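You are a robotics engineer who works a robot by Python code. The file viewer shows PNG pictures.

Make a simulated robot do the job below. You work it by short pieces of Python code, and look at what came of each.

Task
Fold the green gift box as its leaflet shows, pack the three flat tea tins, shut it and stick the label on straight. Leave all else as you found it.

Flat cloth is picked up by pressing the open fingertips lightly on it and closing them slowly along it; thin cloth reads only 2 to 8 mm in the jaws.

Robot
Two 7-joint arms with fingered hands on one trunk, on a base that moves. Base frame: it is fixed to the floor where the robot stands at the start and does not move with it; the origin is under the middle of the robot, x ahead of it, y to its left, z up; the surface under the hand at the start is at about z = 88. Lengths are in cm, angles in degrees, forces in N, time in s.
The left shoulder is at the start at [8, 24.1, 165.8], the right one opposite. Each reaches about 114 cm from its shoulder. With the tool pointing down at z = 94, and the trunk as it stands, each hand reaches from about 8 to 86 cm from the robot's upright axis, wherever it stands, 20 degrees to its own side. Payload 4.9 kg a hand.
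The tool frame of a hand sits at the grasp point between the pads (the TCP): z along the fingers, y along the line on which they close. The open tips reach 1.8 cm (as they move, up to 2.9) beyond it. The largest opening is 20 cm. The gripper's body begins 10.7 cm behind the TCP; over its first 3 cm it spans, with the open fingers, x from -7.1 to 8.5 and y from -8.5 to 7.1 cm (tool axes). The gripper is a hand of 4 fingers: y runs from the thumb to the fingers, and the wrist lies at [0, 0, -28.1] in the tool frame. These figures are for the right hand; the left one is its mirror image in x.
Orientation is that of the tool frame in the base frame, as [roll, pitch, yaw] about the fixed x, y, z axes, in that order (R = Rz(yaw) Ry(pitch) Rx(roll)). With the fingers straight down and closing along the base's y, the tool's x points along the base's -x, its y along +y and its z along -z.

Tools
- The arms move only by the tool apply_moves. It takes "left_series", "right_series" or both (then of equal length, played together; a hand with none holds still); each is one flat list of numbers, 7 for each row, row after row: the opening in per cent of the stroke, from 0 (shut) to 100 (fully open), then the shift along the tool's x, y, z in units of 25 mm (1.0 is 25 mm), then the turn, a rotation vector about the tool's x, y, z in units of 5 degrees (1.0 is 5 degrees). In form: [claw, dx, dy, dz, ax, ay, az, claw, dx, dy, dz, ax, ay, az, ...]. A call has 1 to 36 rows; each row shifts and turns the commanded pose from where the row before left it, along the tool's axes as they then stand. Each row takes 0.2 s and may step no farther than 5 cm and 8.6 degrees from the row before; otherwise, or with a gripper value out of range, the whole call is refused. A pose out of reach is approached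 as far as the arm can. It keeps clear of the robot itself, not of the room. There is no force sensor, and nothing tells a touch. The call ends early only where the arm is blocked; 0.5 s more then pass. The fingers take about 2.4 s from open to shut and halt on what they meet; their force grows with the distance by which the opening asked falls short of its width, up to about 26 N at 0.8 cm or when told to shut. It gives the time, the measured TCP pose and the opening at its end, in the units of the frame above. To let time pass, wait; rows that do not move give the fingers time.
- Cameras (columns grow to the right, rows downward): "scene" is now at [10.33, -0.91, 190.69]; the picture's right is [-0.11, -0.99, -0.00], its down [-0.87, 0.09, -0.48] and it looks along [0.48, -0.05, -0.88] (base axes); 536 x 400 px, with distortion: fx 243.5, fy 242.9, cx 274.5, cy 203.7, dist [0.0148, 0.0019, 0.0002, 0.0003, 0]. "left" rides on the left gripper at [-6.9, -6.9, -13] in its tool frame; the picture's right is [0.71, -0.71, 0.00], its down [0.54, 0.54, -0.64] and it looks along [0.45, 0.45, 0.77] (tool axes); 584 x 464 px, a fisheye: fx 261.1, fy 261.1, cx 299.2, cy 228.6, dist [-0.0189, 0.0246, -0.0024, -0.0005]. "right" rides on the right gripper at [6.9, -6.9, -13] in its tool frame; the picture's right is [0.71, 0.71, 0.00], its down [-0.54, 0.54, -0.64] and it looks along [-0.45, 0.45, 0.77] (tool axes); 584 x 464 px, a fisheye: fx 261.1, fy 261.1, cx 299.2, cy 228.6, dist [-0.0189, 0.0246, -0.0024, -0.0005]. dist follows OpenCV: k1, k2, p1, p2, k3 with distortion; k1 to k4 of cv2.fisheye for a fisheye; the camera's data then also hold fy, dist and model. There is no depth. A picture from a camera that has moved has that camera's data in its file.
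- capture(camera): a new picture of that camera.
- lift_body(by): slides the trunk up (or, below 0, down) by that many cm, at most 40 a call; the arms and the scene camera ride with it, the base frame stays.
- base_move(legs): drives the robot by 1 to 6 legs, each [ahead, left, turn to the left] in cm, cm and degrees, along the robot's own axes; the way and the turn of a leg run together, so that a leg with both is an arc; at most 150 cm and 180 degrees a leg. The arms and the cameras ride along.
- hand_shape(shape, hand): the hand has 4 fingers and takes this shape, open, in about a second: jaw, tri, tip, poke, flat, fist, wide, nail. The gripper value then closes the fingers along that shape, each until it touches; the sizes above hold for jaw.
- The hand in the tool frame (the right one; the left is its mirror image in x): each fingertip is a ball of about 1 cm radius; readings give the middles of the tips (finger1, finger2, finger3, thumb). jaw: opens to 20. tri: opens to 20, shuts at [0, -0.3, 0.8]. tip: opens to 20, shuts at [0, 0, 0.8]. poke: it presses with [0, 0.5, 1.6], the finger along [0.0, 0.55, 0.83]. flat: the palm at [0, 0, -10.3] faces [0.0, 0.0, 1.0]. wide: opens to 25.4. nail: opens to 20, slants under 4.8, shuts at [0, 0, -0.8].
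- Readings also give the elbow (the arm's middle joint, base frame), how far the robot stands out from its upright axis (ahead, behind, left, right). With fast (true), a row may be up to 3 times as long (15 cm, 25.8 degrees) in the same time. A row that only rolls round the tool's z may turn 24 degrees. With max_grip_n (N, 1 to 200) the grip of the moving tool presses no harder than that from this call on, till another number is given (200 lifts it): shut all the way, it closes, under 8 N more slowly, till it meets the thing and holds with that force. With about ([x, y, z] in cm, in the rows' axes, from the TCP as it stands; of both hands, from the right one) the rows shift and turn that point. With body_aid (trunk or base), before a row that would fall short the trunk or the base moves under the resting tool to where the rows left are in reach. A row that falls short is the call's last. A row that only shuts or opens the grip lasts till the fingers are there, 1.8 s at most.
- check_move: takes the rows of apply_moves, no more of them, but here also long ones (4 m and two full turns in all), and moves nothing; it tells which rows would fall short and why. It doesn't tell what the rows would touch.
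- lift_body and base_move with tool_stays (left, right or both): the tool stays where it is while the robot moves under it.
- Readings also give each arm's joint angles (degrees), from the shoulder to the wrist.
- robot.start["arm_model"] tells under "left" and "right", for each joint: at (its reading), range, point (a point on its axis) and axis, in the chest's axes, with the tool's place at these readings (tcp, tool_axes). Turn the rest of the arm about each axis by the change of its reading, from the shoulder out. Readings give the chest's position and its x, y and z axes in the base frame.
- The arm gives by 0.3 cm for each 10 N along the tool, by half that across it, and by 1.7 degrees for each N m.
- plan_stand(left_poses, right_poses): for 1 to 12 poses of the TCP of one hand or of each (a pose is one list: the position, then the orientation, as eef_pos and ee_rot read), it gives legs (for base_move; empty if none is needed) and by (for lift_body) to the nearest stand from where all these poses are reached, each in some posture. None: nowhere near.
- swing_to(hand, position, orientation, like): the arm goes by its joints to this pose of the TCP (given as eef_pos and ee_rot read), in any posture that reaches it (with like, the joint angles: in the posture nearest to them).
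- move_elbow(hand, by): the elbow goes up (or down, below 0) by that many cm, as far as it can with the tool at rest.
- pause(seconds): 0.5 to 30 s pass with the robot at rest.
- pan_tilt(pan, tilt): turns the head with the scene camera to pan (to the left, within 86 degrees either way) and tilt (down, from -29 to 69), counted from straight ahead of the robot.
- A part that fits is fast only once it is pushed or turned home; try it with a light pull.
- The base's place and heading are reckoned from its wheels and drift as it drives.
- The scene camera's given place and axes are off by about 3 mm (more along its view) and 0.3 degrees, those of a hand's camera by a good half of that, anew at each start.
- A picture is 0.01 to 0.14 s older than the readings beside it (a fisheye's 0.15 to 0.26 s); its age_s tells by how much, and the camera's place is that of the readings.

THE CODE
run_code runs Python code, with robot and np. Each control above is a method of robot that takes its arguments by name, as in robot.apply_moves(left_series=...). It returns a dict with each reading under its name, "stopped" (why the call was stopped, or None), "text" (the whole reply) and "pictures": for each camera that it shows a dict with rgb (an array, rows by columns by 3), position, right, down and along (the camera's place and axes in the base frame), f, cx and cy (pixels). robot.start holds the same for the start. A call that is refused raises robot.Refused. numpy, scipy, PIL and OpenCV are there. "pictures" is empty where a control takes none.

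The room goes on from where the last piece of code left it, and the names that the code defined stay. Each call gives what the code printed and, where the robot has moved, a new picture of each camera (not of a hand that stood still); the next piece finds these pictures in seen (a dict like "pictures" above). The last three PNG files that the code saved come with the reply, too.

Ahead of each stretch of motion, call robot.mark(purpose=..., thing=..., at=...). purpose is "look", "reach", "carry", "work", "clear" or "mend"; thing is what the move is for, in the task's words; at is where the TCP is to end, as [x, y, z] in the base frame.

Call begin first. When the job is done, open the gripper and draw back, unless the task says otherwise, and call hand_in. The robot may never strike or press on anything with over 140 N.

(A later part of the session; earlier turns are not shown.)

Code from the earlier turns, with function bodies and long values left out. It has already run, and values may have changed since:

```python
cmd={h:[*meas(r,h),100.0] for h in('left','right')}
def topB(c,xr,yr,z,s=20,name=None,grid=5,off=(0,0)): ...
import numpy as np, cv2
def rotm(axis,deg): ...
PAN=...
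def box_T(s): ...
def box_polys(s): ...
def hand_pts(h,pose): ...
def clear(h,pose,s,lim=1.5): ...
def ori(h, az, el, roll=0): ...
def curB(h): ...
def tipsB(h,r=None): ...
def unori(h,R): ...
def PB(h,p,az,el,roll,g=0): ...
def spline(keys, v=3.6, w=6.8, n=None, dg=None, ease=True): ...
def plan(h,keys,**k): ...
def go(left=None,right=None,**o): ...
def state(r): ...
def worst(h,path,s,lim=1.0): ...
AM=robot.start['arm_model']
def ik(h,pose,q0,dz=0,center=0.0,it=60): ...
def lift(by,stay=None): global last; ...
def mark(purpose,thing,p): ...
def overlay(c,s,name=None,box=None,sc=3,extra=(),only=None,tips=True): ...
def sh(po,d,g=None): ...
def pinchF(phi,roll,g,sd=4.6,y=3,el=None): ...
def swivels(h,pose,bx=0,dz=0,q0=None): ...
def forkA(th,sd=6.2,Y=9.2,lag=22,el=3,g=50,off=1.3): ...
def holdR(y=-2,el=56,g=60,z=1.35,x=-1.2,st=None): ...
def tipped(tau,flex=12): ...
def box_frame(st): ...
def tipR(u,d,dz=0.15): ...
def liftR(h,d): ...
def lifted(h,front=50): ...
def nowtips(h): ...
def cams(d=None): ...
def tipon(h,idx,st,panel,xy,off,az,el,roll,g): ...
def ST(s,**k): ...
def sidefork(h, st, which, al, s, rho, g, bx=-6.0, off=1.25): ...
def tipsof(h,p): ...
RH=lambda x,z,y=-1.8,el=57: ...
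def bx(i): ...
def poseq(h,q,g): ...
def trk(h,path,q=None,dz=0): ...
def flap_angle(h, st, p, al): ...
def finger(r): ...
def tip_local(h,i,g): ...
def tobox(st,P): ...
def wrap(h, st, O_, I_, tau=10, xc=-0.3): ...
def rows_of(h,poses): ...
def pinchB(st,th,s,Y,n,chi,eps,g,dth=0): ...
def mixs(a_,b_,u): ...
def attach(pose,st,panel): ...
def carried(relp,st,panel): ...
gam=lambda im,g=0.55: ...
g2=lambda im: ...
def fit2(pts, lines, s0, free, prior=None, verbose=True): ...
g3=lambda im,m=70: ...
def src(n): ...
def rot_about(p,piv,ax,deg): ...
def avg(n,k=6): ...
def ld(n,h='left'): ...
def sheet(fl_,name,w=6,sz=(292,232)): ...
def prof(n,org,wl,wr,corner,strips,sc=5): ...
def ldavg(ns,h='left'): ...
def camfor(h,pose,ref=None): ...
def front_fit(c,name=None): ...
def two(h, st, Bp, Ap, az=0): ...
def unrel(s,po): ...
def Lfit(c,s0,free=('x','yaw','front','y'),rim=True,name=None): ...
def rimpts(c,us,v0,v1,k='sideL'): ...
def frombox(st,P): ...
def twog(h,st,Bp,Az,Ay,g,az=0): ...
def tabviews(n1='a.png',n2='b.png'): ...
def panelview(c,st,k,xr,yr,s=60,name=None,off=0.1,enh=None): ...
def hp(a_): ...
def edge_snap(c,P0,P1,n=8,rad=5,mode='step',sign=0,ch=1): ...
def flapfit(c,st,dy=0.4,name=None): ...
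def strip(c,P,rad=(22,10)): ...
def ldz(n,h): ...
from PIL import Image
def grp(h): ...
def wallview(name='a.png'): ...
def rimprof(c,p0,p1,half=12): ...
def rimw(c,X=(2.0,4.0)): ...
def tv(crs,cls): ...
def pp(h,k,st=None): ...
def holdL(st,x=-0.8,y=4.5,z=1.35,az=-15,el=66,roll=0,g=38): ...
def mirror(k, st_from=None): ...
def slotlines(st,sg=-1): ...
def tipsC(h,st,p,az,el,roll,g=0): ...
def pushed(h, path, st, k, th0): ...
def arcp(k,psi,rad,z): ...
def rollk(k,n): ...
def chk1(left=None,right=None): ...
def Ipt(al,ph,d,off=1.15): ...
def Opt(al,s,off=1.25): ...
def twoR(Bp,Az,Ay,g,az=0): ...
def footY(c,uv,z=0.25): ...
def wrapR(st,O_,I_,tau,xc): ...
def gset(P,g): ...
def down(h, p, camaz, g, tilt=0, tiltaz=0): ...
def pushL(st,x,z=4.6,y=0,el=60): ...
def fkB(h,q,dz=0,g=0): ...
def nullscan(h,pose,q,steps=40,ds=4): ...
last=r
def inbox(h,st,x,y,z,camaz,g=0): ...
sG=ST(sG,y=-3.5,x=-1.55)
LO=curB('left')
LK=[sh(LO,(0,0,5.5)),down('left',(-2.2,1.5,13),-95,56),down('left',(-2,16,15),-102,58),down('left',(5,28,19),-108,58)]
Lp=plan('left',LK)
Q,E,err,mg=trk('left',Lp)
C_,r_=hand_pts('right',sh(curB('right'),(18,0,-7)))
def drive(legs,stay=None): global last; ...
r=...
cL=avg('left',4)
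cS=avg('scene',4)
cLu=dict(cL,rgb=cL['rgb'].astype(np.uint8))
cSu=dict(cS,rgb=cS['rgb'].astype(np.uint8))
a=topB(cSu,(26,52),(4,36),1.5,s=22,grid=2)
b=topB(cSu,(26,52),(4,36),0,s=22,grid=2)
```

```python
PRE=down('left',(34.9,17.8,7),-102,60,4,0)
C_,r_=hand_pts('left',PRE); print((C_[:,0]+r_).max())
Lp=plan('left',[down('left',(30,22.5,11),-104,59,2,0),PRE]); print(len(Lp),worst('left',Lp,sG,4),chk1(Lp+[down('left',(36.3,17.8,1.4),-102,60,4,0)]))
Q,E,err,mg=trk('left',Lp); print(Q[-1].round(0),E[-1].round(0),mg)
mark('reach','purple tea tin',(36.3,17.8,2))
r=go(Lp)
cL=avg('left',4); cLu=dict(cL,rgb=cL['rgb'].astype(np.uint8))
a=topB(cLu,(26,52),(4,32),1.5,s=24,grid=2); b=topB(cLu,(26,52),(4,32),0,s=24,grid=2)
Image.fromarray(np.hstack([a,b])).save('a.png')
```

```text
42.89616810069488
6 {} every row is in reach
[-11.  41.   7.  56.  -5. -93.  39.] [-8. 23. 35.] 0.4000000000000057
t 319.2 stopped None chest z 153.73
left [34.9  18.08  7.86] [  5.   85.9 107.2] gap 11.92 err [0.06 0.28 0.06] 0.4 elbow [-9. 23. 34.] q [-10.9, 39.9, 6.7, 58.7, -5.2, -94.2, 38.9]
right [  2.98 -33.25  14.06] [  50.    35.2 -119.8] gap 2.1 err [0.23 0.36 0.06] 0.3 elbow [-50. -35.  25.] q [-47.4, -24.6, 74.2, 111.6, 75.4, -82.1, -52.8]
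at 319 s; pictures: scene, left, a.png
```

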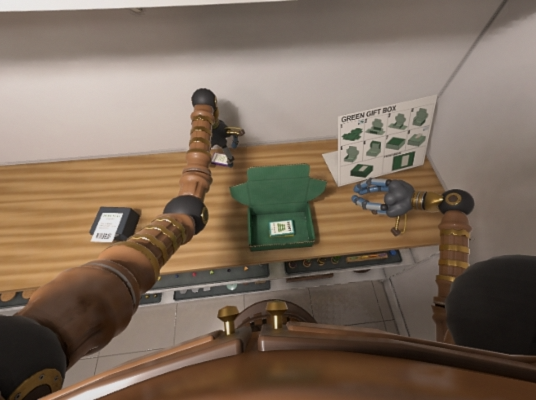

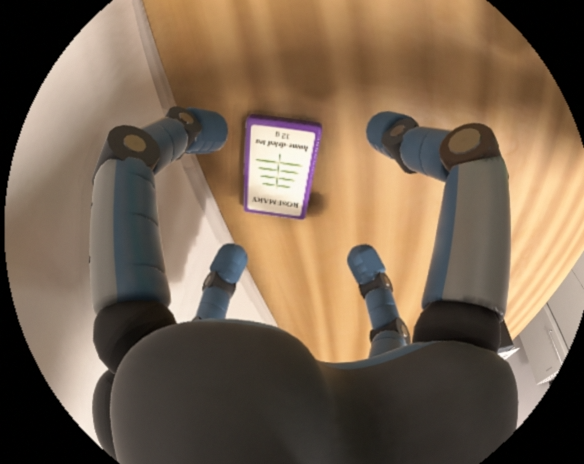

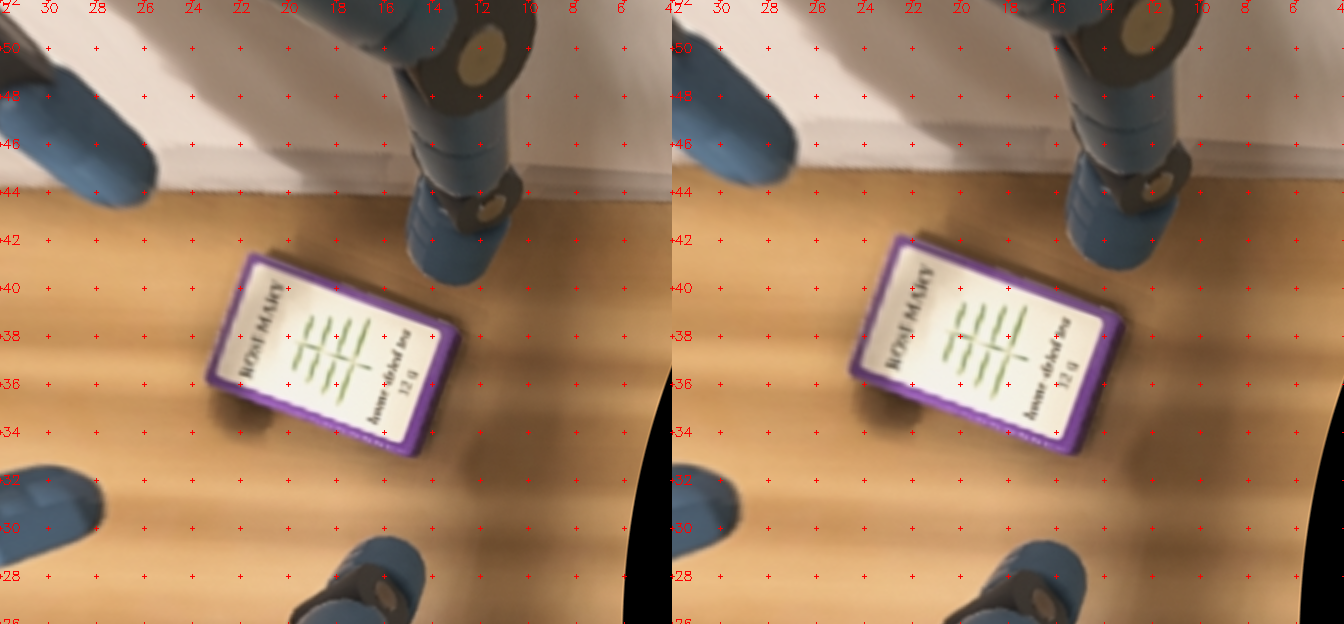

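```python
G3=down('left',(36.9,18.1,1.25),-106.5,60,2,0)
C_,r_=hand_pts('left',G3); print((C_[:,0]+r_).max())
u=np.array([np.cos(np.radians(69.9)),np.sin(np.radians(69.9)),0]); v=np.array([u[1],-u[0],0])
T=np.array(tipsof('left',G3)) if not isinstance(tipsof('left',G3),dict) else np.array(list(tipsof('left',G3).values()))
print(np.c_[(T+[0,0.28,0]-[37.35,18.6,0])@u,(T+[0,0.28,0]-[37.35,18.6,0])@v,T[:,2]].round(2))
Lp=plan('left',[sh(G3,(-0.15,0,2.6)),G3],v=2.2); print(len(Lp),chk1(Lp))
```

```text
45.47667221437999
[[-4.99  4.9   1.37]
 [ 4.89  4.28  1.46]
 [ 4.27 -5.6   1.13]
 [-5.61 -4.97  1.04]]
4 every row is in reach
at 319 s; pictures: scene
```

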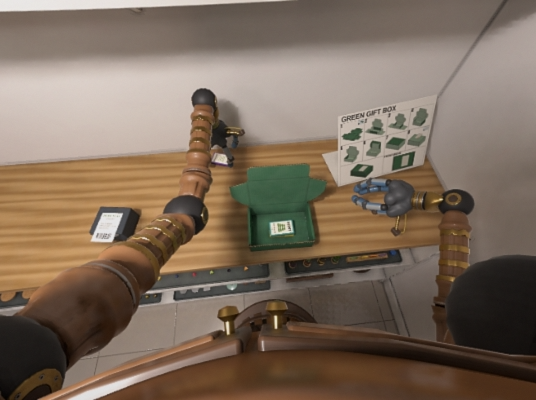

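```python
mark('reach','purple tea tin',G3[0])
r=go(Lp+[G3])
print(tipsB('left') if True else None)
```

```text
t 320.4 stopped None chest z 153.74
left [36.99 18.42  2.1 ] [ -4.5  87.6 102. ] gap 11.94 err [0.12 0.32 0.05] 0.4 elbow [-5. 23. 38.] q [-8.8, 46.6, 6.1, 38.6, -4.5, -82.6, 34.7]
right [  2.97 -33.25  14.06] [  50.    35.2 -119.8] gap 2.1 err [0.22 0.36 0.06] 0.3 elbow [-50. -35.  25.] q [-47.5, -24.6, 74.2, 111.6, 75.4, -82.1, -52.8]
[[40.27 12.32  1.44]
 [43.13 21.74  1.56]
 [33.67 24.49  1.09]
 [30.98 15.1   1.14]]
at 320 s; pictures: scene, left
```

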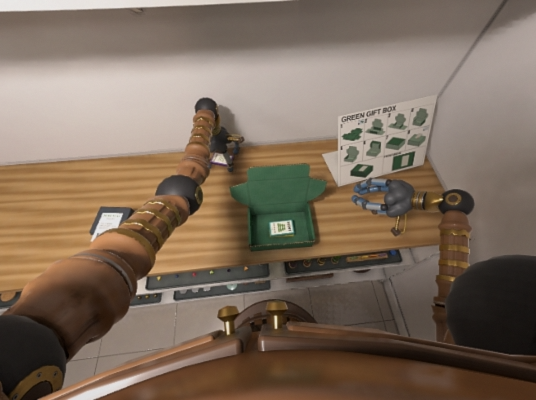

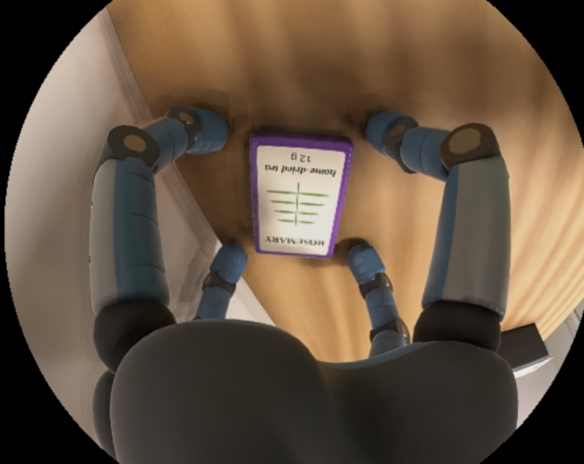

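```python
mark('reach','purple tea tin',G3[0])
r=go([sh(G3,(0,0,0),0)]*3,max_grip_n=12)
print(tipsB('left'))
```

```text
t 321.5 stopped None chest z 153.79
left [36.99 18.5   2.13] [ -5.2  87.8 101.3] gap 9.76 err [0.12 0.4  0.08] 0.2 elbow [-5. 23. 38.] q [-8.8, 46.7, 6.1, 38.4, -4.4, -82.6, 34.7]
right [  2.96 -33.24  14.06] [  49.9   35.1 -119.9] gap 2.1 err [0.21 0.37 0.06] 0.2 elbow [-50. -35.  24.] q [-47.5, -24.6, 74.3, 111.5, 75.3, -82.2, -52.8]
[[39.8  13.51  1.51]
 [42.1  21.27  1.53]
 [34.26 23.58  1.22]
 [31.74 15.68  1.18]]
at 322 s; pictures: scene, left
```

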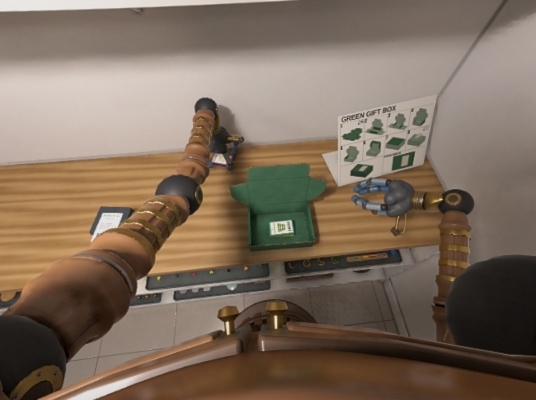

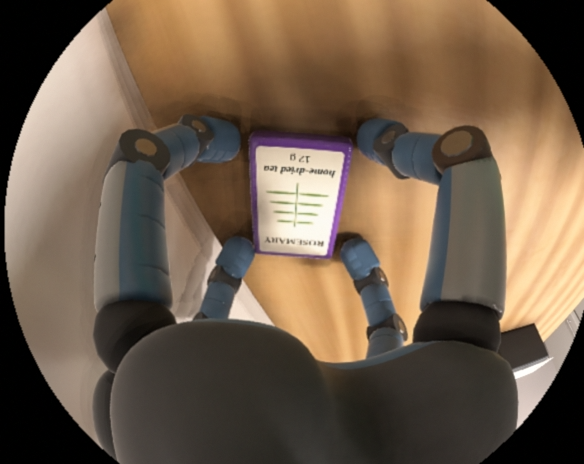

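```python
r=robot.capture(camera='left'); print(r['text'][:1500])
cL=avg('left',4); Image.fromarray(cL['rgb'].astype(np.uint8)[80:320,170:430]).resize((1040,960),Image.BICUBIC).save('a.png')
print(last['text'][:1500])
```

```text
taken
time_s: 321.5
left_eef_pos: [102.34, 26.21, 90.13]
left_ee_rot: [178.2, 1.2, 131.7]
left_finger_gap: 9.76
left_shape: jaw
left_fingertips: [[-5.71, 0.06, 0.74], [0.01, 5.79, 0.78], [5.78, 0.0, 0.79], [0.05, -5.99, 0.76]]
left_joint angles: [-8.8, 46.7, 6.1, 38.4, -4.4, -82.6, 34.7]
left_elbow: [60.29, 21.29, 126.15]
right_eef_pos: [81.02, -31.94, 102.06]
right_ee_rot: [126.0, -12.3, 144.3]
right_finger_gap: 2.1
right_shape: wide
right_fingertips: [[1.97, 0.01, 0.83], [0.04, 2.02, 0.75], [-2.07, -0.03, 0.87], [-0.01, -1.95, 0.84]]
right_joint angles: [-47.5, -24.6, 74.3, 111.5, 75.3, -82.2, -52.8]
right_elbow: [29.75, -45.7, 112.41]
left joints allow a turn about the tool's z of: [220.0, -140.0]
trunk travel left (down, up): [-55.5, 28.5]
robot x, y, heading: [22.32, -6.67, 12.2]
stands out: [94.2, 30.0, 32.8, 61.8]
chest position: [22.71, -6.41, 153.79]
chest axes: [[0.9779, 0.2091, -0.0033], [-0.2091, 0.9779, 0.0015], [0.0036, -0.0007, 1.0]]
head pan, tilt: [-6.2, 60.8]
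at 322 s; pictures: a.png
```

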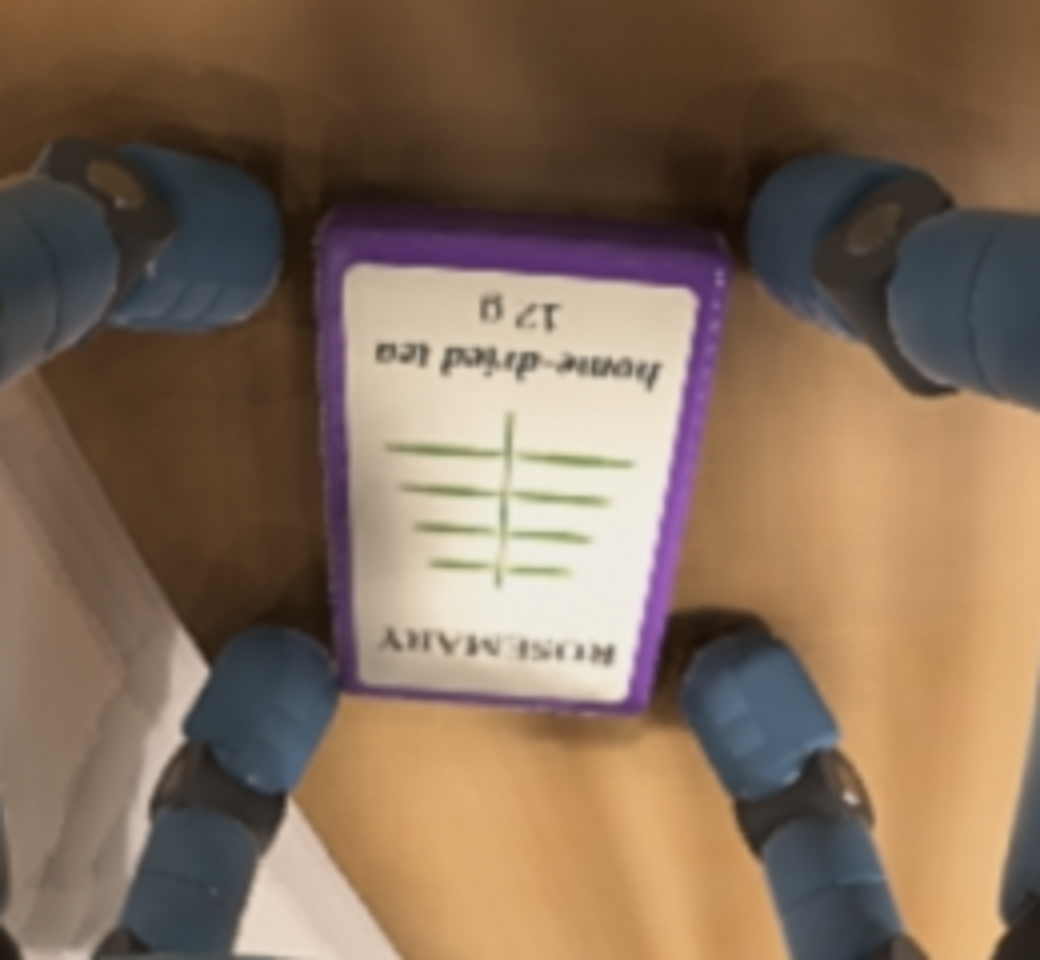

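```python
G3b=sh(G3,(0,0,0.06),0)
r=go([G3b]*4,max_grip_n=12)
print(tipsB('left'),r['left_fingertips'])
cL=avg('left',2); Image.fromarray(cL['rgb'].astype(np.uint8)[80:320,170:430]).resize((1040,960),Image.BICUBIC).save('a.png')
```

```text
t 322.8 stopped None chest z 153.78
left [37.   18.45  2.11] [  1.9  87.5 108.4] gap 8.52 err [0.13 0.35 0.  ] 0.5 elbow [-5. 23. 38.] q [-8.9, 46.2, 6.1, 39.3, -4.6, -82.7, 34.8]
right [  2.96 -33.24  14.07] [  49.9   35.1 -119.9] gap 2.1 err [0.21 0.37 0.07] 0.2 elbow [-50. -35.  25.] q [-47.4, -24.6, 74.2, 111.6, 75.4, -82.2, -52.8]
[[39.49 14.51  1.62]
 [41.23 20.28  1.61]
 [34.33 22.74  1.33]
 [32.38 15.98  1.26]] [[-4.64, 0.29, 0.59], [-0.4, 4.57, 0.68], [5.06, -0.33, 0.67], [0.05, -5.27, 0.65]]
at 323 s; pictures: scene, left, a.png
```

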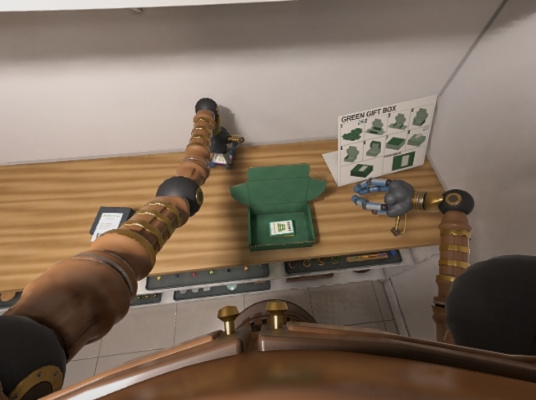

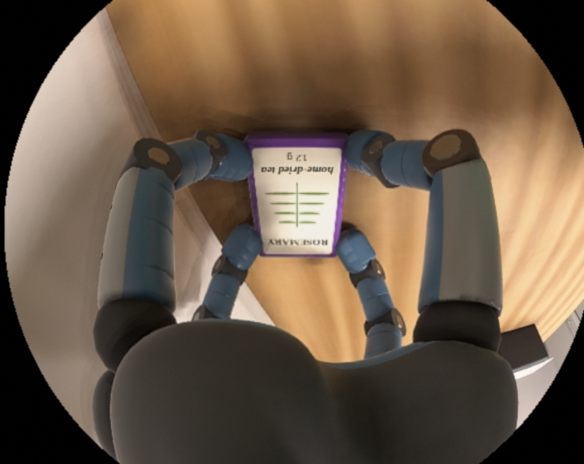

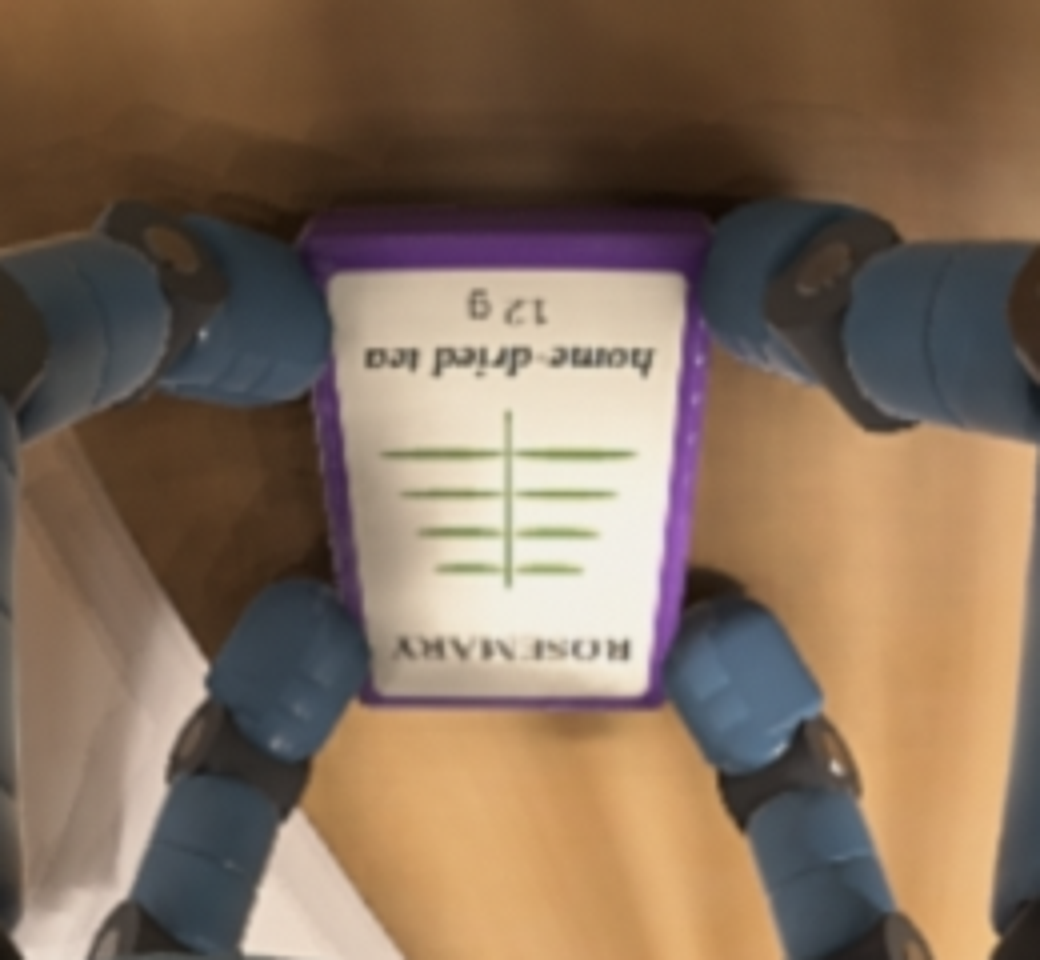

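```python
mark('carry','purple tea tin',(-1.7,-4.5,5.3))
K=[sh(G3b,(-0.2,0,0.8)),sh(G3b,(-1.0,0.3,2.2)),down('left',(33.5,19.5,4.5),-106,0,1,0)]
Lp=plan('left',K,v=1.3); print(len(Lp))
r=go(Lp)
print(tipsB('left'),r['left_fingertips'])
cL=avg('left',2); Image.fromarray(cL['rgb'].astype(np.uint8)[80:320,170:430]).resize((1040,960),Image.BICUBIC).save('a.png')
```

```text
5
t 324.3 stopped None chest z 153.79
left [33.66 19.8   5.38] [  0.5  88.5 106.7] gap 8.58 err [0.17 0.3  0.08] 0.5 elbow [-9. 24. 34.] q [-9.2, 39.2, 6.4, 56.4, -4.3, -93.8, 33.9]
right [  2.96 -33.24  14.07] [  49.9   35.1 -119.9] gap 2.1 err [0.21 0.37 0.07] 0.2 elbow [-50. -35.  25.] q [-47.5, -24.6, 74.3, 111.5, 75.4, -82.2, -52.8]
[[36.17 15.8   4.67]
 [37.87 21.81  4.78]
 [31.14 24.04  4.61]
 [29.04 17.3   4.61]] [[-4.7, 0.26, 0.77], [-0.26, 4.64, 0.71], [4.94, -0.18, 0.71], [0.05, -5.27, 0.65]]
at 324 s; pictures: scene, left, a.png
```

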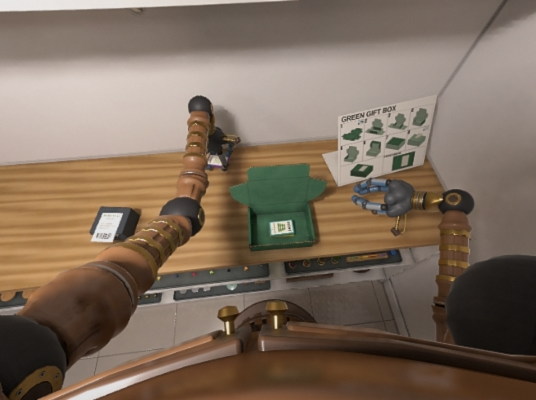

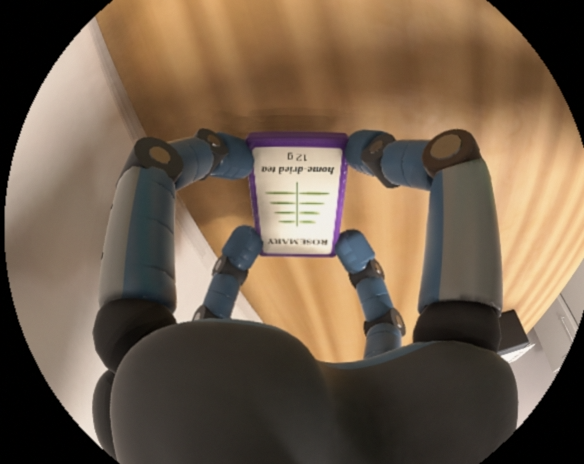

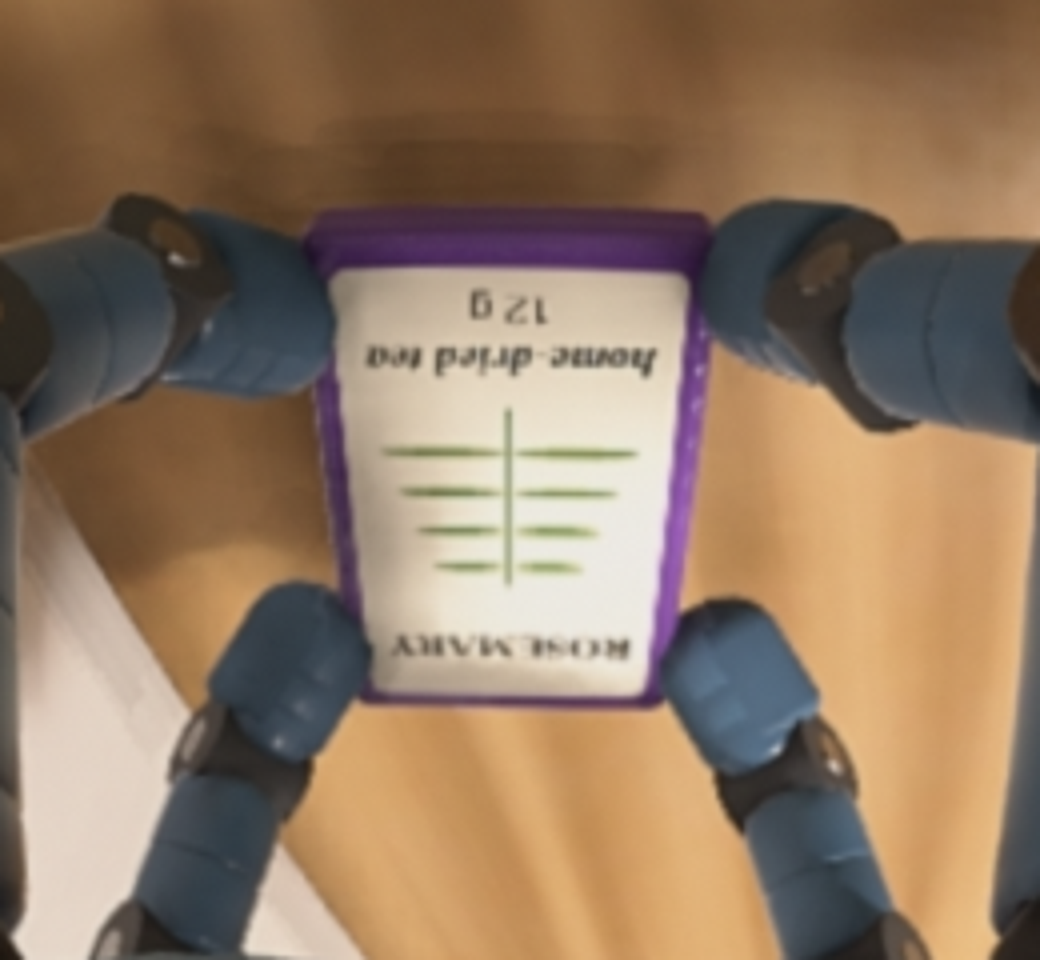

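```python
for k in ('lid','dustR','dustL','tuck','front'): print(k,PAN[k])
print(sG)
for k in ('lid','dustR','tuck'): print(k,np.round([tobox(sG,p) for p in box_polys(sG)[k]],2) if True else 0)
print(AM['left']['range'],AM['right']['range'])
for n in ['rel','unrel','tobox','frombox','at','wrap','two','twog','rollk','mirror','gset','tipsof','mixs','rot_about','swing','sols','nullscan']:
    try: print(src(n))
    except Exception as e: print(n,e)
```

```text
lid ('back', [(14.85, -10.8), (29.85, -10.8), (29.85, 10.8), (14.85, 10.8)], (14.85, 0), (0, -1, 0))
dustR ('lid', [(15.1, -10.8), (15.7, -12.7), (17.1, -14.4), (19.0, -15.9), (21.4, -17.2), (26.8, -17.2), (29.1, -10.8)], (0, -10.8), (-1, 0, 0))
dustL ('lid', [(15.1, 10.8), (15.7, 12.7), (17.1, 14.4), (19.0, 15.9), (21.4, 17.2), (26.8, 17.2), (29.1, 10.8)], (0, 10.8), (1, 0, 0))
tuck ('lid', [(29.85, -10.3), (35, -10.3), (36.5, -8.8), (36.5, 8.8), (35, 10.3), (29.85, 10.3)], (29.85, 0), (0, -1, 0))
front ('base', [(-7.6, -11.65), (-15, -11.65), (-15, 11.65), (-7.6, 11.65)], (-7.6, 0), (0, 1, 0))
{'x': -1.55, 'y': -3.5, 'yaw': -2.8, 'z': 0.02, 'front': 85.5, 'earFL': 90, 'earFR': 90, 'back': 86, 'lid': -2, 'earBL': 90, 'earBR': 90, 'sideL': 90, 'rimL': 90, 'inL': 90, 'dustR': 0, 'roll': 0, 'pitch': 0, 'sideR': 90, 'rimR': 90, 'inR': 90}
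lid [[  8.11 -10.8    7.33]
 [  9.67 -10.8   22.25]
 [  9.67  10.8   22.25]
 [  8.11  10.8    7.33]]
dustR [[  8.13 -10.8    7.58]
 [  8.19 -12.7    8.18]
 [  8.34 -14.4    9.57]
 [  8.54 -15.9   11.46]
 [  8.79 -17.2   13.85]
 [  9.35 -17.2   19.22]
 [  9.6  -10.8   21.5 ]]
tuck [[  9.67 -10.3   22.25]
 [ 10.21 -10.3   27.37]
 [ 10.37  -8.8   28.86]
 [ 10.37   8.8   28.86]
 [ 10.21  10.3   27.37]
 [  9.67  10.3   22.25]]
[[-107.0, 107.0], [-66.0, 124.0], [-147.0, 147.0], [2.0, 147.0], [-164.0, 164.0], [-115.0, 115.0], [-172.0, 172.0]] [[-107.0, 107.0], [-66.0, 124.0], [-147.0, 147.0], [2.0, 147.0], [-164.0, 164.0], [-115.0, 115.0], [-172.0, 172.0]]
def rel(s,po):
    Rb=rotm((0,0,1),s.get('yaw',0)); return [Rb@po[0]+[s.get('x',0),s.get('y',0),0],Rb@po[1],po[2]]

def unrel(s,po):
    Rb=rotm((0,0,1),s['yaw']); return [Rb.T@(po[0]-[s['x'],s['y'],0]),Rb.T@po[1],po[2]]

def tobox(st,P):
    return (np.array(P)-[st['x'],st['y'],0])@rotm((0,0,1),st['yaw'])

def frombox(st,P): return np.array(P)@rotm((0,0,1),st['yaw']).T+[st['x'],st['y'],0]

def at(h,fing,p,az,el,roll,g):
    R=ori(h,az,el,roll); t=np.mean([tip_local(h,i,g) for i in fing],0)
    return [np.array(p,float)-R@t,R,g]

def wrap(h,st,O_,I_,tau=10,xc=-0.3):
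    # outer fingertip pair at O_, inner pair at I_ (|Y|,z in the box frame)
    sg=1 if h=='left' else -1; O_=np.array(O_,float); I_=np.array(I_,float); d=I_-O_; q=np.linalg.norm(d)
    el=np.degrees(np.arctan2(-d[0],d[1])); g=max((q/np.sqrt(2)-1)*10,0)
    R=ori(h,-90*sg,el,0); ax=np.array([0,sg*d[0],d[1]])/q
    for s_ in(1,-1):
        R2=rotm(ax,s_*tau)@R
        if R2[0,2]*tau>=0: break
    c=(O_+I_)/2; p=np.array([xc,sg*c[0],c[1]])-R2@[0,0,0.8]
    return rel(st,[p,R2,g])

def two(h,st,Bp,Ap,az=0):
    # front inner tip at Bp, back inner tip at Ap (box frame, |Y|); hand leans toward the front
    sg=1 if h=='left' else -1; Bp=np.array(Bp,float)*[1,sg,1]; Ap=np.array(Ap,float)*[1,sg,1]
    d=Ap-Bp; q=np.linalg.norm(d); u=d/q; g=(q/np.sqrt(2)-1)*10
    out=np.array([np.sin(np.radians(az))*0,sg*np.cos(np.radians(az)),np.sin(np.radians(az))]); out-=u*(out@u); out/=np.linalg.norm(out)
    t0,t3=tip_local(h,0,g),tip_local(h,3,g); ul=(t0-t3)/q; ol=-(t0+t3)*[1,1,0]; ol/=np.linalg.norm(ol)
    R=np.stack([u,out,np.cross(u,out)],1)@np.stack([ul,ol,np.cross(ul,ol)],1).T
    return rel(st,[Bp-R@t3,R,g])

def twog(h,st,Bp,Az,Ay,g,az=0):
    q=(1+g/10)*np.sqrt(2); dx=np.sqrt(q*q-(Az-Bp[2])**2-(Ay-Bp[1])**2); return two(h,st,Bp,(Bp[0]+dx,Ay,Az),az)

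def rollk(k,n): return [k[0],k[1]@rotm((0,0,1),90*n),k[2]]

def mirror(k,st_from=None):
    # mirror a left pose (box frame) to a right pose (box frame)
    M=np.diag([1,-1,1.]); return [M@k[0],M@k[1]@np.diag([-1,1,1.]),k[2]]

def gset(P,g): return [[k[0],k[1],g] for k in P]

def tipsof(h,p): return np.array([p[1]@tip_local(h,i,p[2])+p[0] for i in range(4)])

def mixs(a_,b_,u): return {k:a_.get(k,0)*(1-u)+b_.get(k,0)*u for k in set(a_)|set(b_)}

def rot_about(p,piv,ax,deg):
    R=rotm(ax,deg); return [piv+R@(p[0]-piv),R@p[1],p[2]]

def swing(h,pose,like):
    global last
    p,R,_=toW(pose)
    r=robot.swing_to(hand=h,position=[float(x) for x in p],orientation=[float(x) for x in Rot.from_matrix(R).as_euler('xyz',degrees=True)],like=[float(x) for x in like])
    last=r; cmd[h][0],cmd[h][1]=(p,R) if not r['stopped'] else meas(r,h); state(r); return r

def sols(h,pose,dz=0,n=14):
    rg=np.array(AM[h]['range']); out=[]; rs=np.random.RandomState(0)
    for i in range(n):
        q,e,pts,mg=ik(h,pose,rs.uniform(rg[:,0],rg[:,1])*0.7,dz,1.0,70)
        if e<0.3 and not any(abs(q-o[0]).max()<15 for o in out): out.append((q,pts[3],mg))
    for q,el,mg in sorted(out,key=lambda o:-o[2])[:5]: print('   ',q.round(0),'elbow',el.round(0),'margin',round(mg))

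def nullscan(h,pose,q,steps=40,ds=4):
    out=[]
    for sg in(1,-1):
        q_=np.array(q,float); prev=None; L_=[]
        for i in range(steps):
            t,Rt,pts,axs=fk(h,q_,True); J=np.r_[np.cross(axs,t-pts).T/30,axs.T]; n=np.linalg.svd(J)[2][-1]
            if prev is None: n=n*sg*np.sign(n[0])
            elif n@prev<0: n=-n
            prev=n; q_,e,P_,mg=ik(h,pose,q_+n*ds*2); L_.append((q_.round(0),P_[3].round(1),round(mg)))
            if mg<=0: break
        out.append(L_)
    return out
at 324 s; pictures: none, as the robot has not moved
```

```python
def lidF(st,k='lid'):
    R_,t_=box_T(st)[k]; x0=14.85 if k=='lid' else 29.85
    M=R_@np.array([[0,0,1],[0,1,0],[-1,0,0.]]); return M,R_@[x0,0,0]+t_
def onlid(h,st,p,az,el,roll,g=0,k='lid'):
    M,o=lidF(st,k); R=ori(h,az,el,roll); return [o+M@(np.array(p,float)-R@[0,0,0.8]),M@R,g]
def campos(h,po): return po[0]+po[1]@([-6.9,-6.9,-13] if h=='left' else [6.9,-6.9,-13])
M,o=lidF(sG); print(M.round(2),tobox(sG,o))
for h,az in(('left',-90),('right',90)):
    for ro in(0,90,-90): p=PB(h,(0,0,0),az,0,ro); print(h,ro,campos(h,p).round(1))
def dustarc(sg,th,rad,s,off=1.35):
    t=np.radians(th); return (-rad*np.sin(t)+off*np.cos(t), sg*(10.8+rad*np.cos(t)+off*np.sin(t)), s)
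def tuckarc(th,rad,y,off=1.35):
    t=np.radians(th); return (-rad*np.sin(t)+off*np.cos(t), y, 15+rad*np.cos(t)+off*np.sin(t))
print(curB('right')[0],unori('right',curB('right')[1]))
```

```text
[[ 0.99  0.05  0.1 ]
 [-0.05  1.   -0.01]
 [-0.1   0.    0.99]] [8.10573443e+00 3.07435434e-16 7.33233936e+00]
left 0 [-0.  13.   9.8]
left 90 [-9.8 13.  -0. ]
left -90 [ 9.8 13.   0. ]
right 0 [ -0.  -13.    9.8]
right 90 [  9.8 -13.    0. ]
right -90 [ -9.8 -13.   -0. ]
[  2.7498385  -33.60928915  14.        ] [  50.   35. -120.]
at 324 s; pictures: none, as the robot has not moved
```

```python
def shp(path,db): return [sh(p,(-db,0,0)) for p in path]
s1=ST(sG,dustR=83); s2=ST(s1,tuck=57); s3=ST(s2,dustL=83)
def sweepK(h,st,s=8.8,rad=4.9):
    sg=1 if h=='left' else -1
    return [onlid(h,st,dustarc(sg,th,rad,s,off),-sg*az,el,90*sg) for th,off,az,el in((-12,2.4,88,18),(10,2.3,86,18),(45,2.0,78,18),(90,1.8,64,20),(125,1.7,52,22),(156,1.65,42,24))]
RS=sweepK('right',sG); LS=sweepK('left',s2)
print(pushed('right',spline(RS),sG,'dustR',0), worst('right',spline(RS),ST(sG,dustR=170),1.5))
RT=[onlid('right',s1,tuckarc(th,4.9,-4.5,off),az,el,ro) for th,off,az,el,ro in((-10,2.6,80,55,-90),(20,2.4,72,55,-90),(60,2.0,55,55,-90),(112,1.8,35,55,-90))]
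print(pushed('right',spline(RT),s1,'tuck',0))
for lroll in (90,0):
  LPIN=onlid('left',sG,(0,8.3,7.2),-90,20,lroll,30)
  Lkeys=[down('left',(20,27,9),-106,0),down('left',(-2,22,13),-100,0),inbox('left',sG,-0.8,4,13,-90),inbox('left',sG,-0.1,-1,4.6,-90),inbox('left',sG,-0.8,2,13,-95,54),PB('left',(0,21,19),-90,55,lroll*0.6,35),sh(LPIN,(0,11,3)),LPIN,sh(LPIN,(0,11,3))]+(LS if lroll else [rollk(k,-1) if campos('left',rollk(k,-1))[2]>k[0][2]+8 else rollk(k,1) for k in LS])
  for db in (-6,-10,-14,-18):
    for dz in (0,7,14):
        st0=sh(curB('left'),(0,0,dz))
        Q,E,err,mg=trk('left',spline([st0]+shp(Lkeys,db)),dz=dz); rg=np.array(AM['left']['range']); m=np.minimum(Q-rg[:,0],rg[:,1]-Q).min(0)
        print('L',lroll,db,dz,round(err,2),m.round(0),Q[-1].round(0),(E[-1]+[db,0,0]).round(0))
for db in (-6,-10,-14,-18):
    for dz in (0,7,14):
        st0=sh(curB('right'),(0,0,dz))
        Rkeys=RS+[sh(RS[3],(-4,-6,4)),sh(RT[0],(0,-12,2))]+RT+[onlid('right',s2,(0,-3,9),0,88,0,30,'tuck'),onlid('right',s2,(0,-3,3),0,88,0,0,'tuck')]
        Q,E,err,mg=trk('right',spline([st0]+shp(Rkeys,db)),dz=dz); rg=np.array(AM['right']['range']); m=np.minimum(Q-rg[:,0],rg[:,1]-Q).min(0)
        print('R',db,dz,round(err,2),m.round(0),Q[-1].round(0),(E[-1]+[db,0,0]).round(0))
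print(unori('right',Rkeys[-1][1]),Rkeys[-1][0])
```

```text
[16, 39, 60, 83, 104, 122, 138, 156] {'dustR': (1.09, 27, 7)}
[25, 32, 44, 56, 67, 81, 95, 109]
L 90 -6 0 8.57 [20. 36.  0. 25. 96.  0. 51.] [-53.  88. 147. 122.  -9. -96. -98.] [-18.  -6.  61.]
L 90 -6 7 0.9 [ 76.  51. 133.  31.  94.   0.  91.] [ -8. -15.  -3. 113.  41. -50.   1.] [-54.  30.  29.]
L 90 -6 14 0.0 [ 77.  51. 128.  38.  94.   7.  91.] [-12. -15.   1. 103.  47. -42.  -7.] [-53.  31.  35.]
L 90 -10 0 7.18 [ 28.  34.   0.  30. 100.   0.  57.] [ -48.   90.  147.  117.  -13.  -91. -100.] [-19.  -3.  63.]
L 90 -10 7 0.32 [ 76.  56. 129.  37.  96.   0.  94.] [-14. -10.   4. 109.  42. -50.   2.] [-54.  30.  28.]
L 90 -10 14 0.0 [ 76.  56. 127.  37.  96.   7.  94.] [-17. -10.   6.  99.  48. -43.  -7.] [-53.  31.  35.]
L 90 -14 0 5.52 [ 38.  32.   0.  35. 106.   0.  65.] [ -44.   92.  147.  112.  -17.  -87. -101.] [-21.  -1.  64.]
L 90 -14 7 0.0 [ 75.  61. 125.  42.  98.   1.  97.] [-21.  -5.  11. 104.  42. -51.   2.] [-54.  30.  28.]
L 90 -14 14 202.85 [0. 0. 0. 0. 0. 0. 0.] [ 107.  124.   57.    2.  -32.  115. -172.] [-67.  63. 107.]
L 90 -18 0 3.72 [ 50.  33.   3.  40. 113.   0.  73.] [-44.  91. 144. 107. -18. -84. -96.] [-25.  -1.  63.]
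L 90 -18 7 0.0 [ 76.  66. 124.  23. 101.   2. 100.] [-24.   0.  16.  98.  43. -52.  -1.] [-54.  28.  28.]
L 90 -18 14 211.34 [0. 0. 0. 0. 0. 0. 0.] [-107.   15. -132.    2. -146. -115.  172.] [-64.  22.  36.]
L 0 -6 0 8.59 [ 21.  36.   0.  25.  97.   0. 103.] [-53.  88. 147. 122.  -9. -96.  -8.] [-18.  -6.  61.]
L 0 -6 7 1.03 [ 76.  51. 129.  32.  94.   0.  80.] [-12. -15.   0. 113.  41. -49.  92.] [-54.  31.  29.]
L 0 -6 14 0.0 [ 77.  51. 124.  39.  94.   6.  88.] [-16. -15.   4. 103.  47. -41.  84.] [-53.  32.  35.]
L 0 -10 0 7.23 [ 28.  34.   0.  30. 100.   0. 120.] [-48.  90. 147. 117. -13. -91. -10.] [-19.  -3.  63.]
L 0 -10 7 0.57 [ 76.  56. 122.  38.  96.   0.  79.] [-21. -10.  10. 109.  42. -49.  93.] [-53.  31.  28.]
L 0 -10 14 0.0 [ 76.  56. 119.  35.  96.   7.  87.] [-25. -10.  12.  99.  48. -42.  85.] [-53.  32.  35.]
L 0 -14 0 5.58 [ 38.  32.   0.  35. 105.   0. 119.] [-44.  92. 147. 112. -17. -87. -11.] [-21.  -1.  64.]
L 0 -14 7 0.09 [ 73.  61. 113.  41. 100.   0.  79.] [-34.  -5.  23. 104.  43. -50.  93.] [-54.  31.  28.]
L 0 -14 14 1.81 [ 62.  60. 102.  21.  99.   8.  87.] [-45.  -6.  33.  94.  49. -42.  85.] [-53.  31.  35.]
L 0 -18 0 3.73 [ 50.  33.   3.  40. 112.   0. 113.] [-43.  91. 144. 107. -19. -84.  -7.] [-25.  -1.  63.]
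L 0 -18 7 0.0 [ 66.  66. 107.  14. 104.   1.  83.] [-41.   0.  33.  98.  43. -52.  89.] [-54.  28.  28.]
L 0 -18 14 4.55 [ 44.  69.  23.   9. 135.   6. 105.] [-63.  55. 124.  88.  13. -79.  23.] [-40.  -1.  52.]
R -6 0 19.84 [ 0.  0. 40.  3. 41. 23.  5.] [-67. -12.  36. 135. -21. -80. 166.] [-48. -26.  21.]
R -6 7 19.07 [ 0.  0. 41. 10. 41. 28.  1.] [-53. -15.  23. 128. -23. -69. 169.] [-51. -26.  29.]
R -6 14 19.15 [ 0.  4. 41. 18. 38. 29.  0.] [-37. -16.   9. 120. -26. -58. 171.] [-54. -25.  36.]
R -10 0 24.97 [ 0.  0. 40.  8. 36. 24.  9.] [-74.  -8.  48. 130. -19. -78. 161.] [-49. -23.  21.]
R -10 7 24.74 [ 0.  1. 41. 14. 36. 29.  3.] [-60. -11.  32. 124. -21. -68. 166.] [-52. -25.  28.]
R -10 14 27.44 [ 0.  8. 42. 22. 33. 30.  0.] [-48. -12.  21. 116. -24. -59. 170.] [-54. -24.  35.]
R -14 0 30.07 [ 0.  0. 39. 13. 32. 29. 13.] [-86.  -1.  64. 125. -18. -75. 154.] [-51. -18.  21.]
R -14 7 30.45 [ 0.  0. 40. 19. 31. 29.  6.] [-69.  -6.  45. 119. -19. -67. 162.] [-53. -22.  28.]
R -14 14 35.3 [ 0.  6. 41. 26. 29. 30.  2.] [-58.  -8.  33. 111. -21. -58. 167.] [-55. -23.  35.]
R -18 0 35.25 [ 0.  0. 39. 17. 28. 29. 17.] [-89.  16.  79. 120. -20. -69. 136.] [-55.  -6.  23.]
R -18 7 36.28 [ 0.  0. 39. 24. 28. 30. 11.] [-81.   1.  62. 114. -18. -64. 155.] [-55. -17.  28.]
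R -18 14 42.9 [ 0.  4. 40. 31. 25. 30.  5.] [-69.  -3.  48. 106. -20. -56. 162.] [-56. -20.  35.]
[-2.8 37.   0. ] [ 4.99876294 -6.82387381 24.61958099]
at 324 s; pictures: none, as the robot has not moved
```

```python
rg=np.array(AM['right']['range'])
def seg(h,keys,db,dz,q=None,start=None):
    cur=start or sh(curB(h),(0,0,dz)); out=[]
    for k in shp(keys,db):
        Q,E,err,mg=trk(h,spline([cur,k]),q,dz); q=Q[-1]; cur=k
        print('  ',unori(h,k[1]).round(0),(k[0]+[db,0,0]).round(0),'err',round(err,1),'mg',round(mg),q.round(0),(E[-1]+[db,0,0]).round(0))
    return q
for db,dz in((-10,10),):
  for n in (0,1,-1):
    print(db,dz,n)
    Rkeys=[rollk(k,n) for k in [RS[0],RS[3],RS[5],sh(RS[3],(-4,-6,4)),RT[0],RT[1],RT[3],onlid('right',s2,(0,-3,3),0,88,-90,0,'tuck')]]
    seg('right',Rkeys,db,dz)
```

```text
-10 10 0
   [ 87.  18. -84.] [ 10. -20.  16.] err 23.3 mg 0 [-107.  -46.   90.   50.  129.  -78.  -62.] [-38. -49.  45.]
   [ 63.  22. -84.] [  2. -17.  17.] err 14.1 mg 0 [-87. -38.  70.  90. 107. -50. -37.] [-49. -46.  40.]
   [ 41.  28. -85.] [  3. -11.  17.] err 0.0 mg 20 [-81. -37.  54. 106.  59. -25.  16.] [-52. -44.  39.]
   [ 63.  22. -84.] [ -2. -23.  21.] err 0.0 mg 15 [-82. -49.  64.  96. 118. -48. -40.] [-53. -52.  45.]
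   [ 86.  56. -80.] [12. -9. 27.] err 25.0 mg 0 [-107.  -55.   90.   95.   82.  -70.    3.] [-37. -53.  50.]
   [ 78.  56. -80.] [ 9. -9. 28.] err 21.9 mg 0 [-107.  -53.   90.  102.   74.  -71.   15.] [-37. -52.  49.]
   [ 38.  60. -83.] [ 2. -8. 23.] err 16.3 mg 0 [-103.  -26.   82.  119.   31.  -82.   47.] [-43. -37.  35.]
   [ -3.  37. -90.] [ 5. -7. 25.] err 0.0 mg 4 [-83. -17.  49. 121. -21. -68.  88.] [-50. -30.  32.]
-10 10 1
   [87. 18.  6.] [ 10. -20.  16.] err 23.3 mg 0 [-107.  -46.   90.   50.  129.  -78.   28.] [-38. -49.  45.]
   [63. 22.  6.] [  2. -17.  17.] err 14.1 mg 0 [-87. -38.  70.  90. 107. -50.  53.] [-49. -46.  40.]
   [41. 28.  5.] [  3. -11.  17.] err 0.0 mg 20 [-81. -37.  54. 106.  59. -25. 106.] [-52. -44.  39.]
   [63. 22.  6.] [ -2. -23.  21.] err 0.0 mg 15 [-82. -49.  64.  96. 118. -48.  50.] [-53. -52.  45.]
   [86. 56. 10.] [12. -9. 27.] err 25.0 mg 0 [-107.  -55.   90.   95.   82.  -70.   93.] [-37. -53.  50.]
   [78. 56. 10.] [ 9. -9. 28.] err 21.9 mg 0 [-107.  -53.   90.  102.   74.  -71.  105.] [-37. -52.  49.]
   [38. 60.  7.] [ 2. -8. 23.] err 16.3 mg 0 [-103.  -26.   82.  119.   31.  -82.  137.] [-43. -37.  35.]
   [-3. 37. -0.] [ 5. -7. 25.] err 0.0 mg 0 [-69. -14.  39. 121. -22. -66. 172.] [-52. -27.  32.]
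-10 10 -1
   [  87.   18. -174.] [ 10. -20.  16.] err 23.3 mg 0 [-107.  -46.   90.   50.  129.  -78. -152.] [-38. -49.  45.]
   [  63.   22. -174.] [  2. -17.  17.] err 14.1 mg 0 [ -87.  -38.   70.   90.  107.  -50. -127.] [-49. -46.  40.]
   [  41.   28. -175.] [  3. -11.  17.] err 0.0 mg 20 [-81. -37.  54. 106.  59. -25. -74.] [-52. -44.  39.]
   [  63.   22. -174.] [ -2. -23.  21.] err 0.0 mg 15 [ -82.  -49.   64.   96.  118.  -48. -130.] [-53. -52.  45.]
   [  86.   56. -170.] [12. -9. 27.] err 25.0 mg 0 [-107.  -55.   90.   95.   82.  -70.  -87.] [-37. -53.  50.]
   [  78.   56. -170.] [ 9. -9. 28.] err 21.9 mg 0 [-107.  -53.   90.  102.   74.  -71.  -75.] [-37. -52.  49.]
   [  38.   60. -173.] [ 2. -8. 23.] err 16.3 mg 0 [-103.  -26.   82.  119.   31.  -82.  -43.] [-43. -37.  35.]
   [  -3.   37. -180.] [ 5. -7. 25.] err 0.0 mg 4 [-83. -17.  49. 121. -21. -68.  -2.] [-50. -30.  32.]
at 324 s; pictures: none, as the robot has not moved
```

```python
def best(h,po,db,dz,q0,it=90):
    q,e,pts,mg=ik(h,sh(po,(-db,0,0)),q0,dz,1.0,it); return q,e,pts[3]+[db,0,0],mg
RT2=[onlid('right',s1,tuckarc(th,4.9,-6.5,off),az,el,ro) for th,off,az,el,ro in((-10,2.8,90,32,-90),(20,2.6,86,34,-90),(60,2.2,70,40,-90),(112,1.8,45,45,-90))]
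TP=onlid('right',s2,(0,-3,3),0,88,-90,0,'tuck')
for db in (0,-5,-10):
  for dz in (7,14,21):
    for nm,q0 in(('neg',[-70,-35,70,100,80,-60,-30]),('pos',[70,35,-70,100,80,-60,-30])):
        o=[best('right',k,db,dz,q0) for k in (RS[0],RS[3],RS[5],RT[0],RT2[0],RT2[3],TP)]
        print(db,dz,nm,[(round(e,1),round(mg)) for q,e,el,mg in o], o[0][0].round(0), o[0][2].round(0))
```

```text
0 7 neg [(np.float64(0.0), 2), (np.float64(0.0), 41), (np.float64(0.0), 27), (np.float64(10.2), 0), (np.float64(3.0), 0), (np.float64(0.0), 14), (np.float64(0.0), 13)] [-105.  -37.   92.   72.  112.  -82.  -50.] [-31. -45.  37.]
0 7 pos [(np.float64(0.0), 27), (np.float64(0.0), 7), (np.float64(0.0), 5), (np.float64(0.0), 38), (np.float64(0.0), 37), (np.float64(0.0), 14), (np.float64(0.0), 13)] [ 74.  32. -79.  72. 103. -88. -48.] [-31. -41.  35.]
0 14 neg [(np.float64(5.3), 0), (np.float64(0.0), 43), (np.float64(0.0), 38), (np.float64(8.3), 0), (np.float64(3.7), 0), (np.float64(0.0), 22), (np.float64(0.0), 22)] [-107.  -37.   92.   58.  115.  -82.  -61.] [-30. -44.  44.]
0 14 pos [(np.float64(0.0), 26), (np.float64(0.0), 6), (np.float64(0.0), 4), (np.float64(0.0), 42), (np.float64(0.0), 36), (np.float64(0.0), 14), (np.float64(0.0), 8)] [ 66.  30. -72.  58. 101. -89. -59.] [-28. -39.  42.]
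0 21 neg [(np.float64(16.6), 0), (np.float64(0.0), 43), (np.float64(0.0), 42), (np.float64(7.3), 0), (np.float64(6.5), 0), (np.float64(0.0), 31), (np.float64(0.0), 31)] [-107.  -37.   93.   42.  121.  -82.  -73.] [-30. -44.  51.]
0 21 pos [(np.float64(0.0), 25), (np.float64(0.0), 7), (np.float64(0.0), 0), (np.float64(0.0), 41), (np.float64(0.0), 35), (np.float64(0.0), 11), (np.float64(0.0), 5)] [ 50.  31. -58.  37.  99. -90. -72.] [-23. -36.  49.]
-5 7 neg [(np.float64(9.7), 0), (np.float64(0.0), 41), (np.float64(0.0), 32), (np.float64(17.8), 0), (np.float64(12.6), 0), (np.float64(0.0), 20), (np.float64(0.0), 18)] [-107.  -42.   94.   63.  118.  -80.  -54.] [-34. -47.  40.]
-5 7 pos [(np.float64(0.0), 27), (np.float64(0.0), 10), (np.float64(0.0), 12), (np.float64(0.0), 43), (np.float64(0.0), 36), (np.float64(0.0), 20), (np.float64(0.0), 18)] [ 62.  35. -70.  62. 105. -88. -51.] [-31. -41.  37.]
-5 14 neg [(np.float64(17.3), 0), (np.float64(0.0), 41), (np.float64(0.0), 42), (np.float64(17.2), 0), (np.float64(14.1), 0), (np.float64(0.0), 28), (np.float64(0.0), 26)] [-107.  -41.   93.   50.  122.  -80.  -64.] [-34. -46.  46.]
-5 14 pos [(np.float64(0.0), 26), (np.float64(0.0), 10), (np.float64(0.0), 10), (np.float64(0.0), 42), (np.float64(0.0), 36), (np.float64(0.0), 22), (np.float64(0.0), 26)] [ 52.  34. -61.  46. 103. -89. -62.] [-27. -38.  44.]
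-5 21 neg [(np.float64(27.7), 0), (np.float64(0.0), 39), (np.float64(0.0), 47), (np.float64(17.4), 0), (np.float64(17.3), 0), (np.float64(0.0), 36), (np.float64(0.0), 35)] [-107.  -39.   94.   34.  126.  -82.  -76.] [-34. -45.  52.]
-5 21 pos [(np.float64(1.2), 15), (np.float64(0.0), 11), (np.float64(0.0), 10), (np.float64(0.0), 42), (np.float64(0.0), 36), (np.float64(0.0), 18), (np.float64(0.0), 12)] [ 32.  38. -39.  17.  95. -92. -80.] [-20. -34.  54.]
-10 7 neg [(np.float64(20.5), 0), (np.float64(0.0), 31), (np.float64(0.0), 37), (np.float64(25.1), 0), (np.float64(21.2), 0), (np.float64(0.0), 24), (np.float64(0.0), 23)] [-107.  -46.   94.   55.  124.  -79.  -57.] [-38. -49.  42.]
-10 7 pos [(np.float64(0.0), 26), (np.float64(0.0), 14), (np.float64(0.0), 19), (np.float64(0.0), 42), (np.float64(0.0), 35), (np.float64(0.0), 26), (np.float64(0.0), 23)] [ 49.  38. -60.  50. 105. -89. -55.] [-30. -39.  39.]
-10 14 neg [(np.float64(27.8), 0), (np.float64(0.0), 27), (np.float64(0.0), 47), (np.float64(25.1), 0), (np.float64(23.3), 0), (np.float64(0.0), 34), (np.float64(0.0), 31)] [-107.  -43.   94.   43.  127.  -80.  -67.] [-39. -48.  47.]
-10 14 pos [(np.float64(0.0), 22), (np.float64(0.0), 27), (np.float64(0.0), 17), (np.float64(0.0), 42), (np.float64(0.0), 35), (np.float64(0.0), 29), (np.float64(0.0), 31)] [ 33.  41. -41.  24.  97. -93. -71.] [-23. -35.  48.]
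-10 21 neg [(np.float64(37.7), 0), (np.float64(0.0), 17), (np.float64(0.0), 53), (np.float64(26.1), 0), (np.float64(26.7), 0), (np.float64(0.0), 42), (np.float64(0.0), 40)] [-107.  -40.   96.   27.  130.  -82.  -78.] [-39. -46.  53.]
-10 21 pos [(np.float64(5.2), 8), (np.float64(0.0), 33), (np.float64(0.0), 18), (np.float64(0.0), 43), (np.float64(0.0), 35), (np.float64(0.0), 27), (np.float64(0.0), 40)] [ 28.  44. -53.  10. 114. -88. -82.] [-21. -32.  56.]
at 324 s; pictures: none, as the robot has not moved
```

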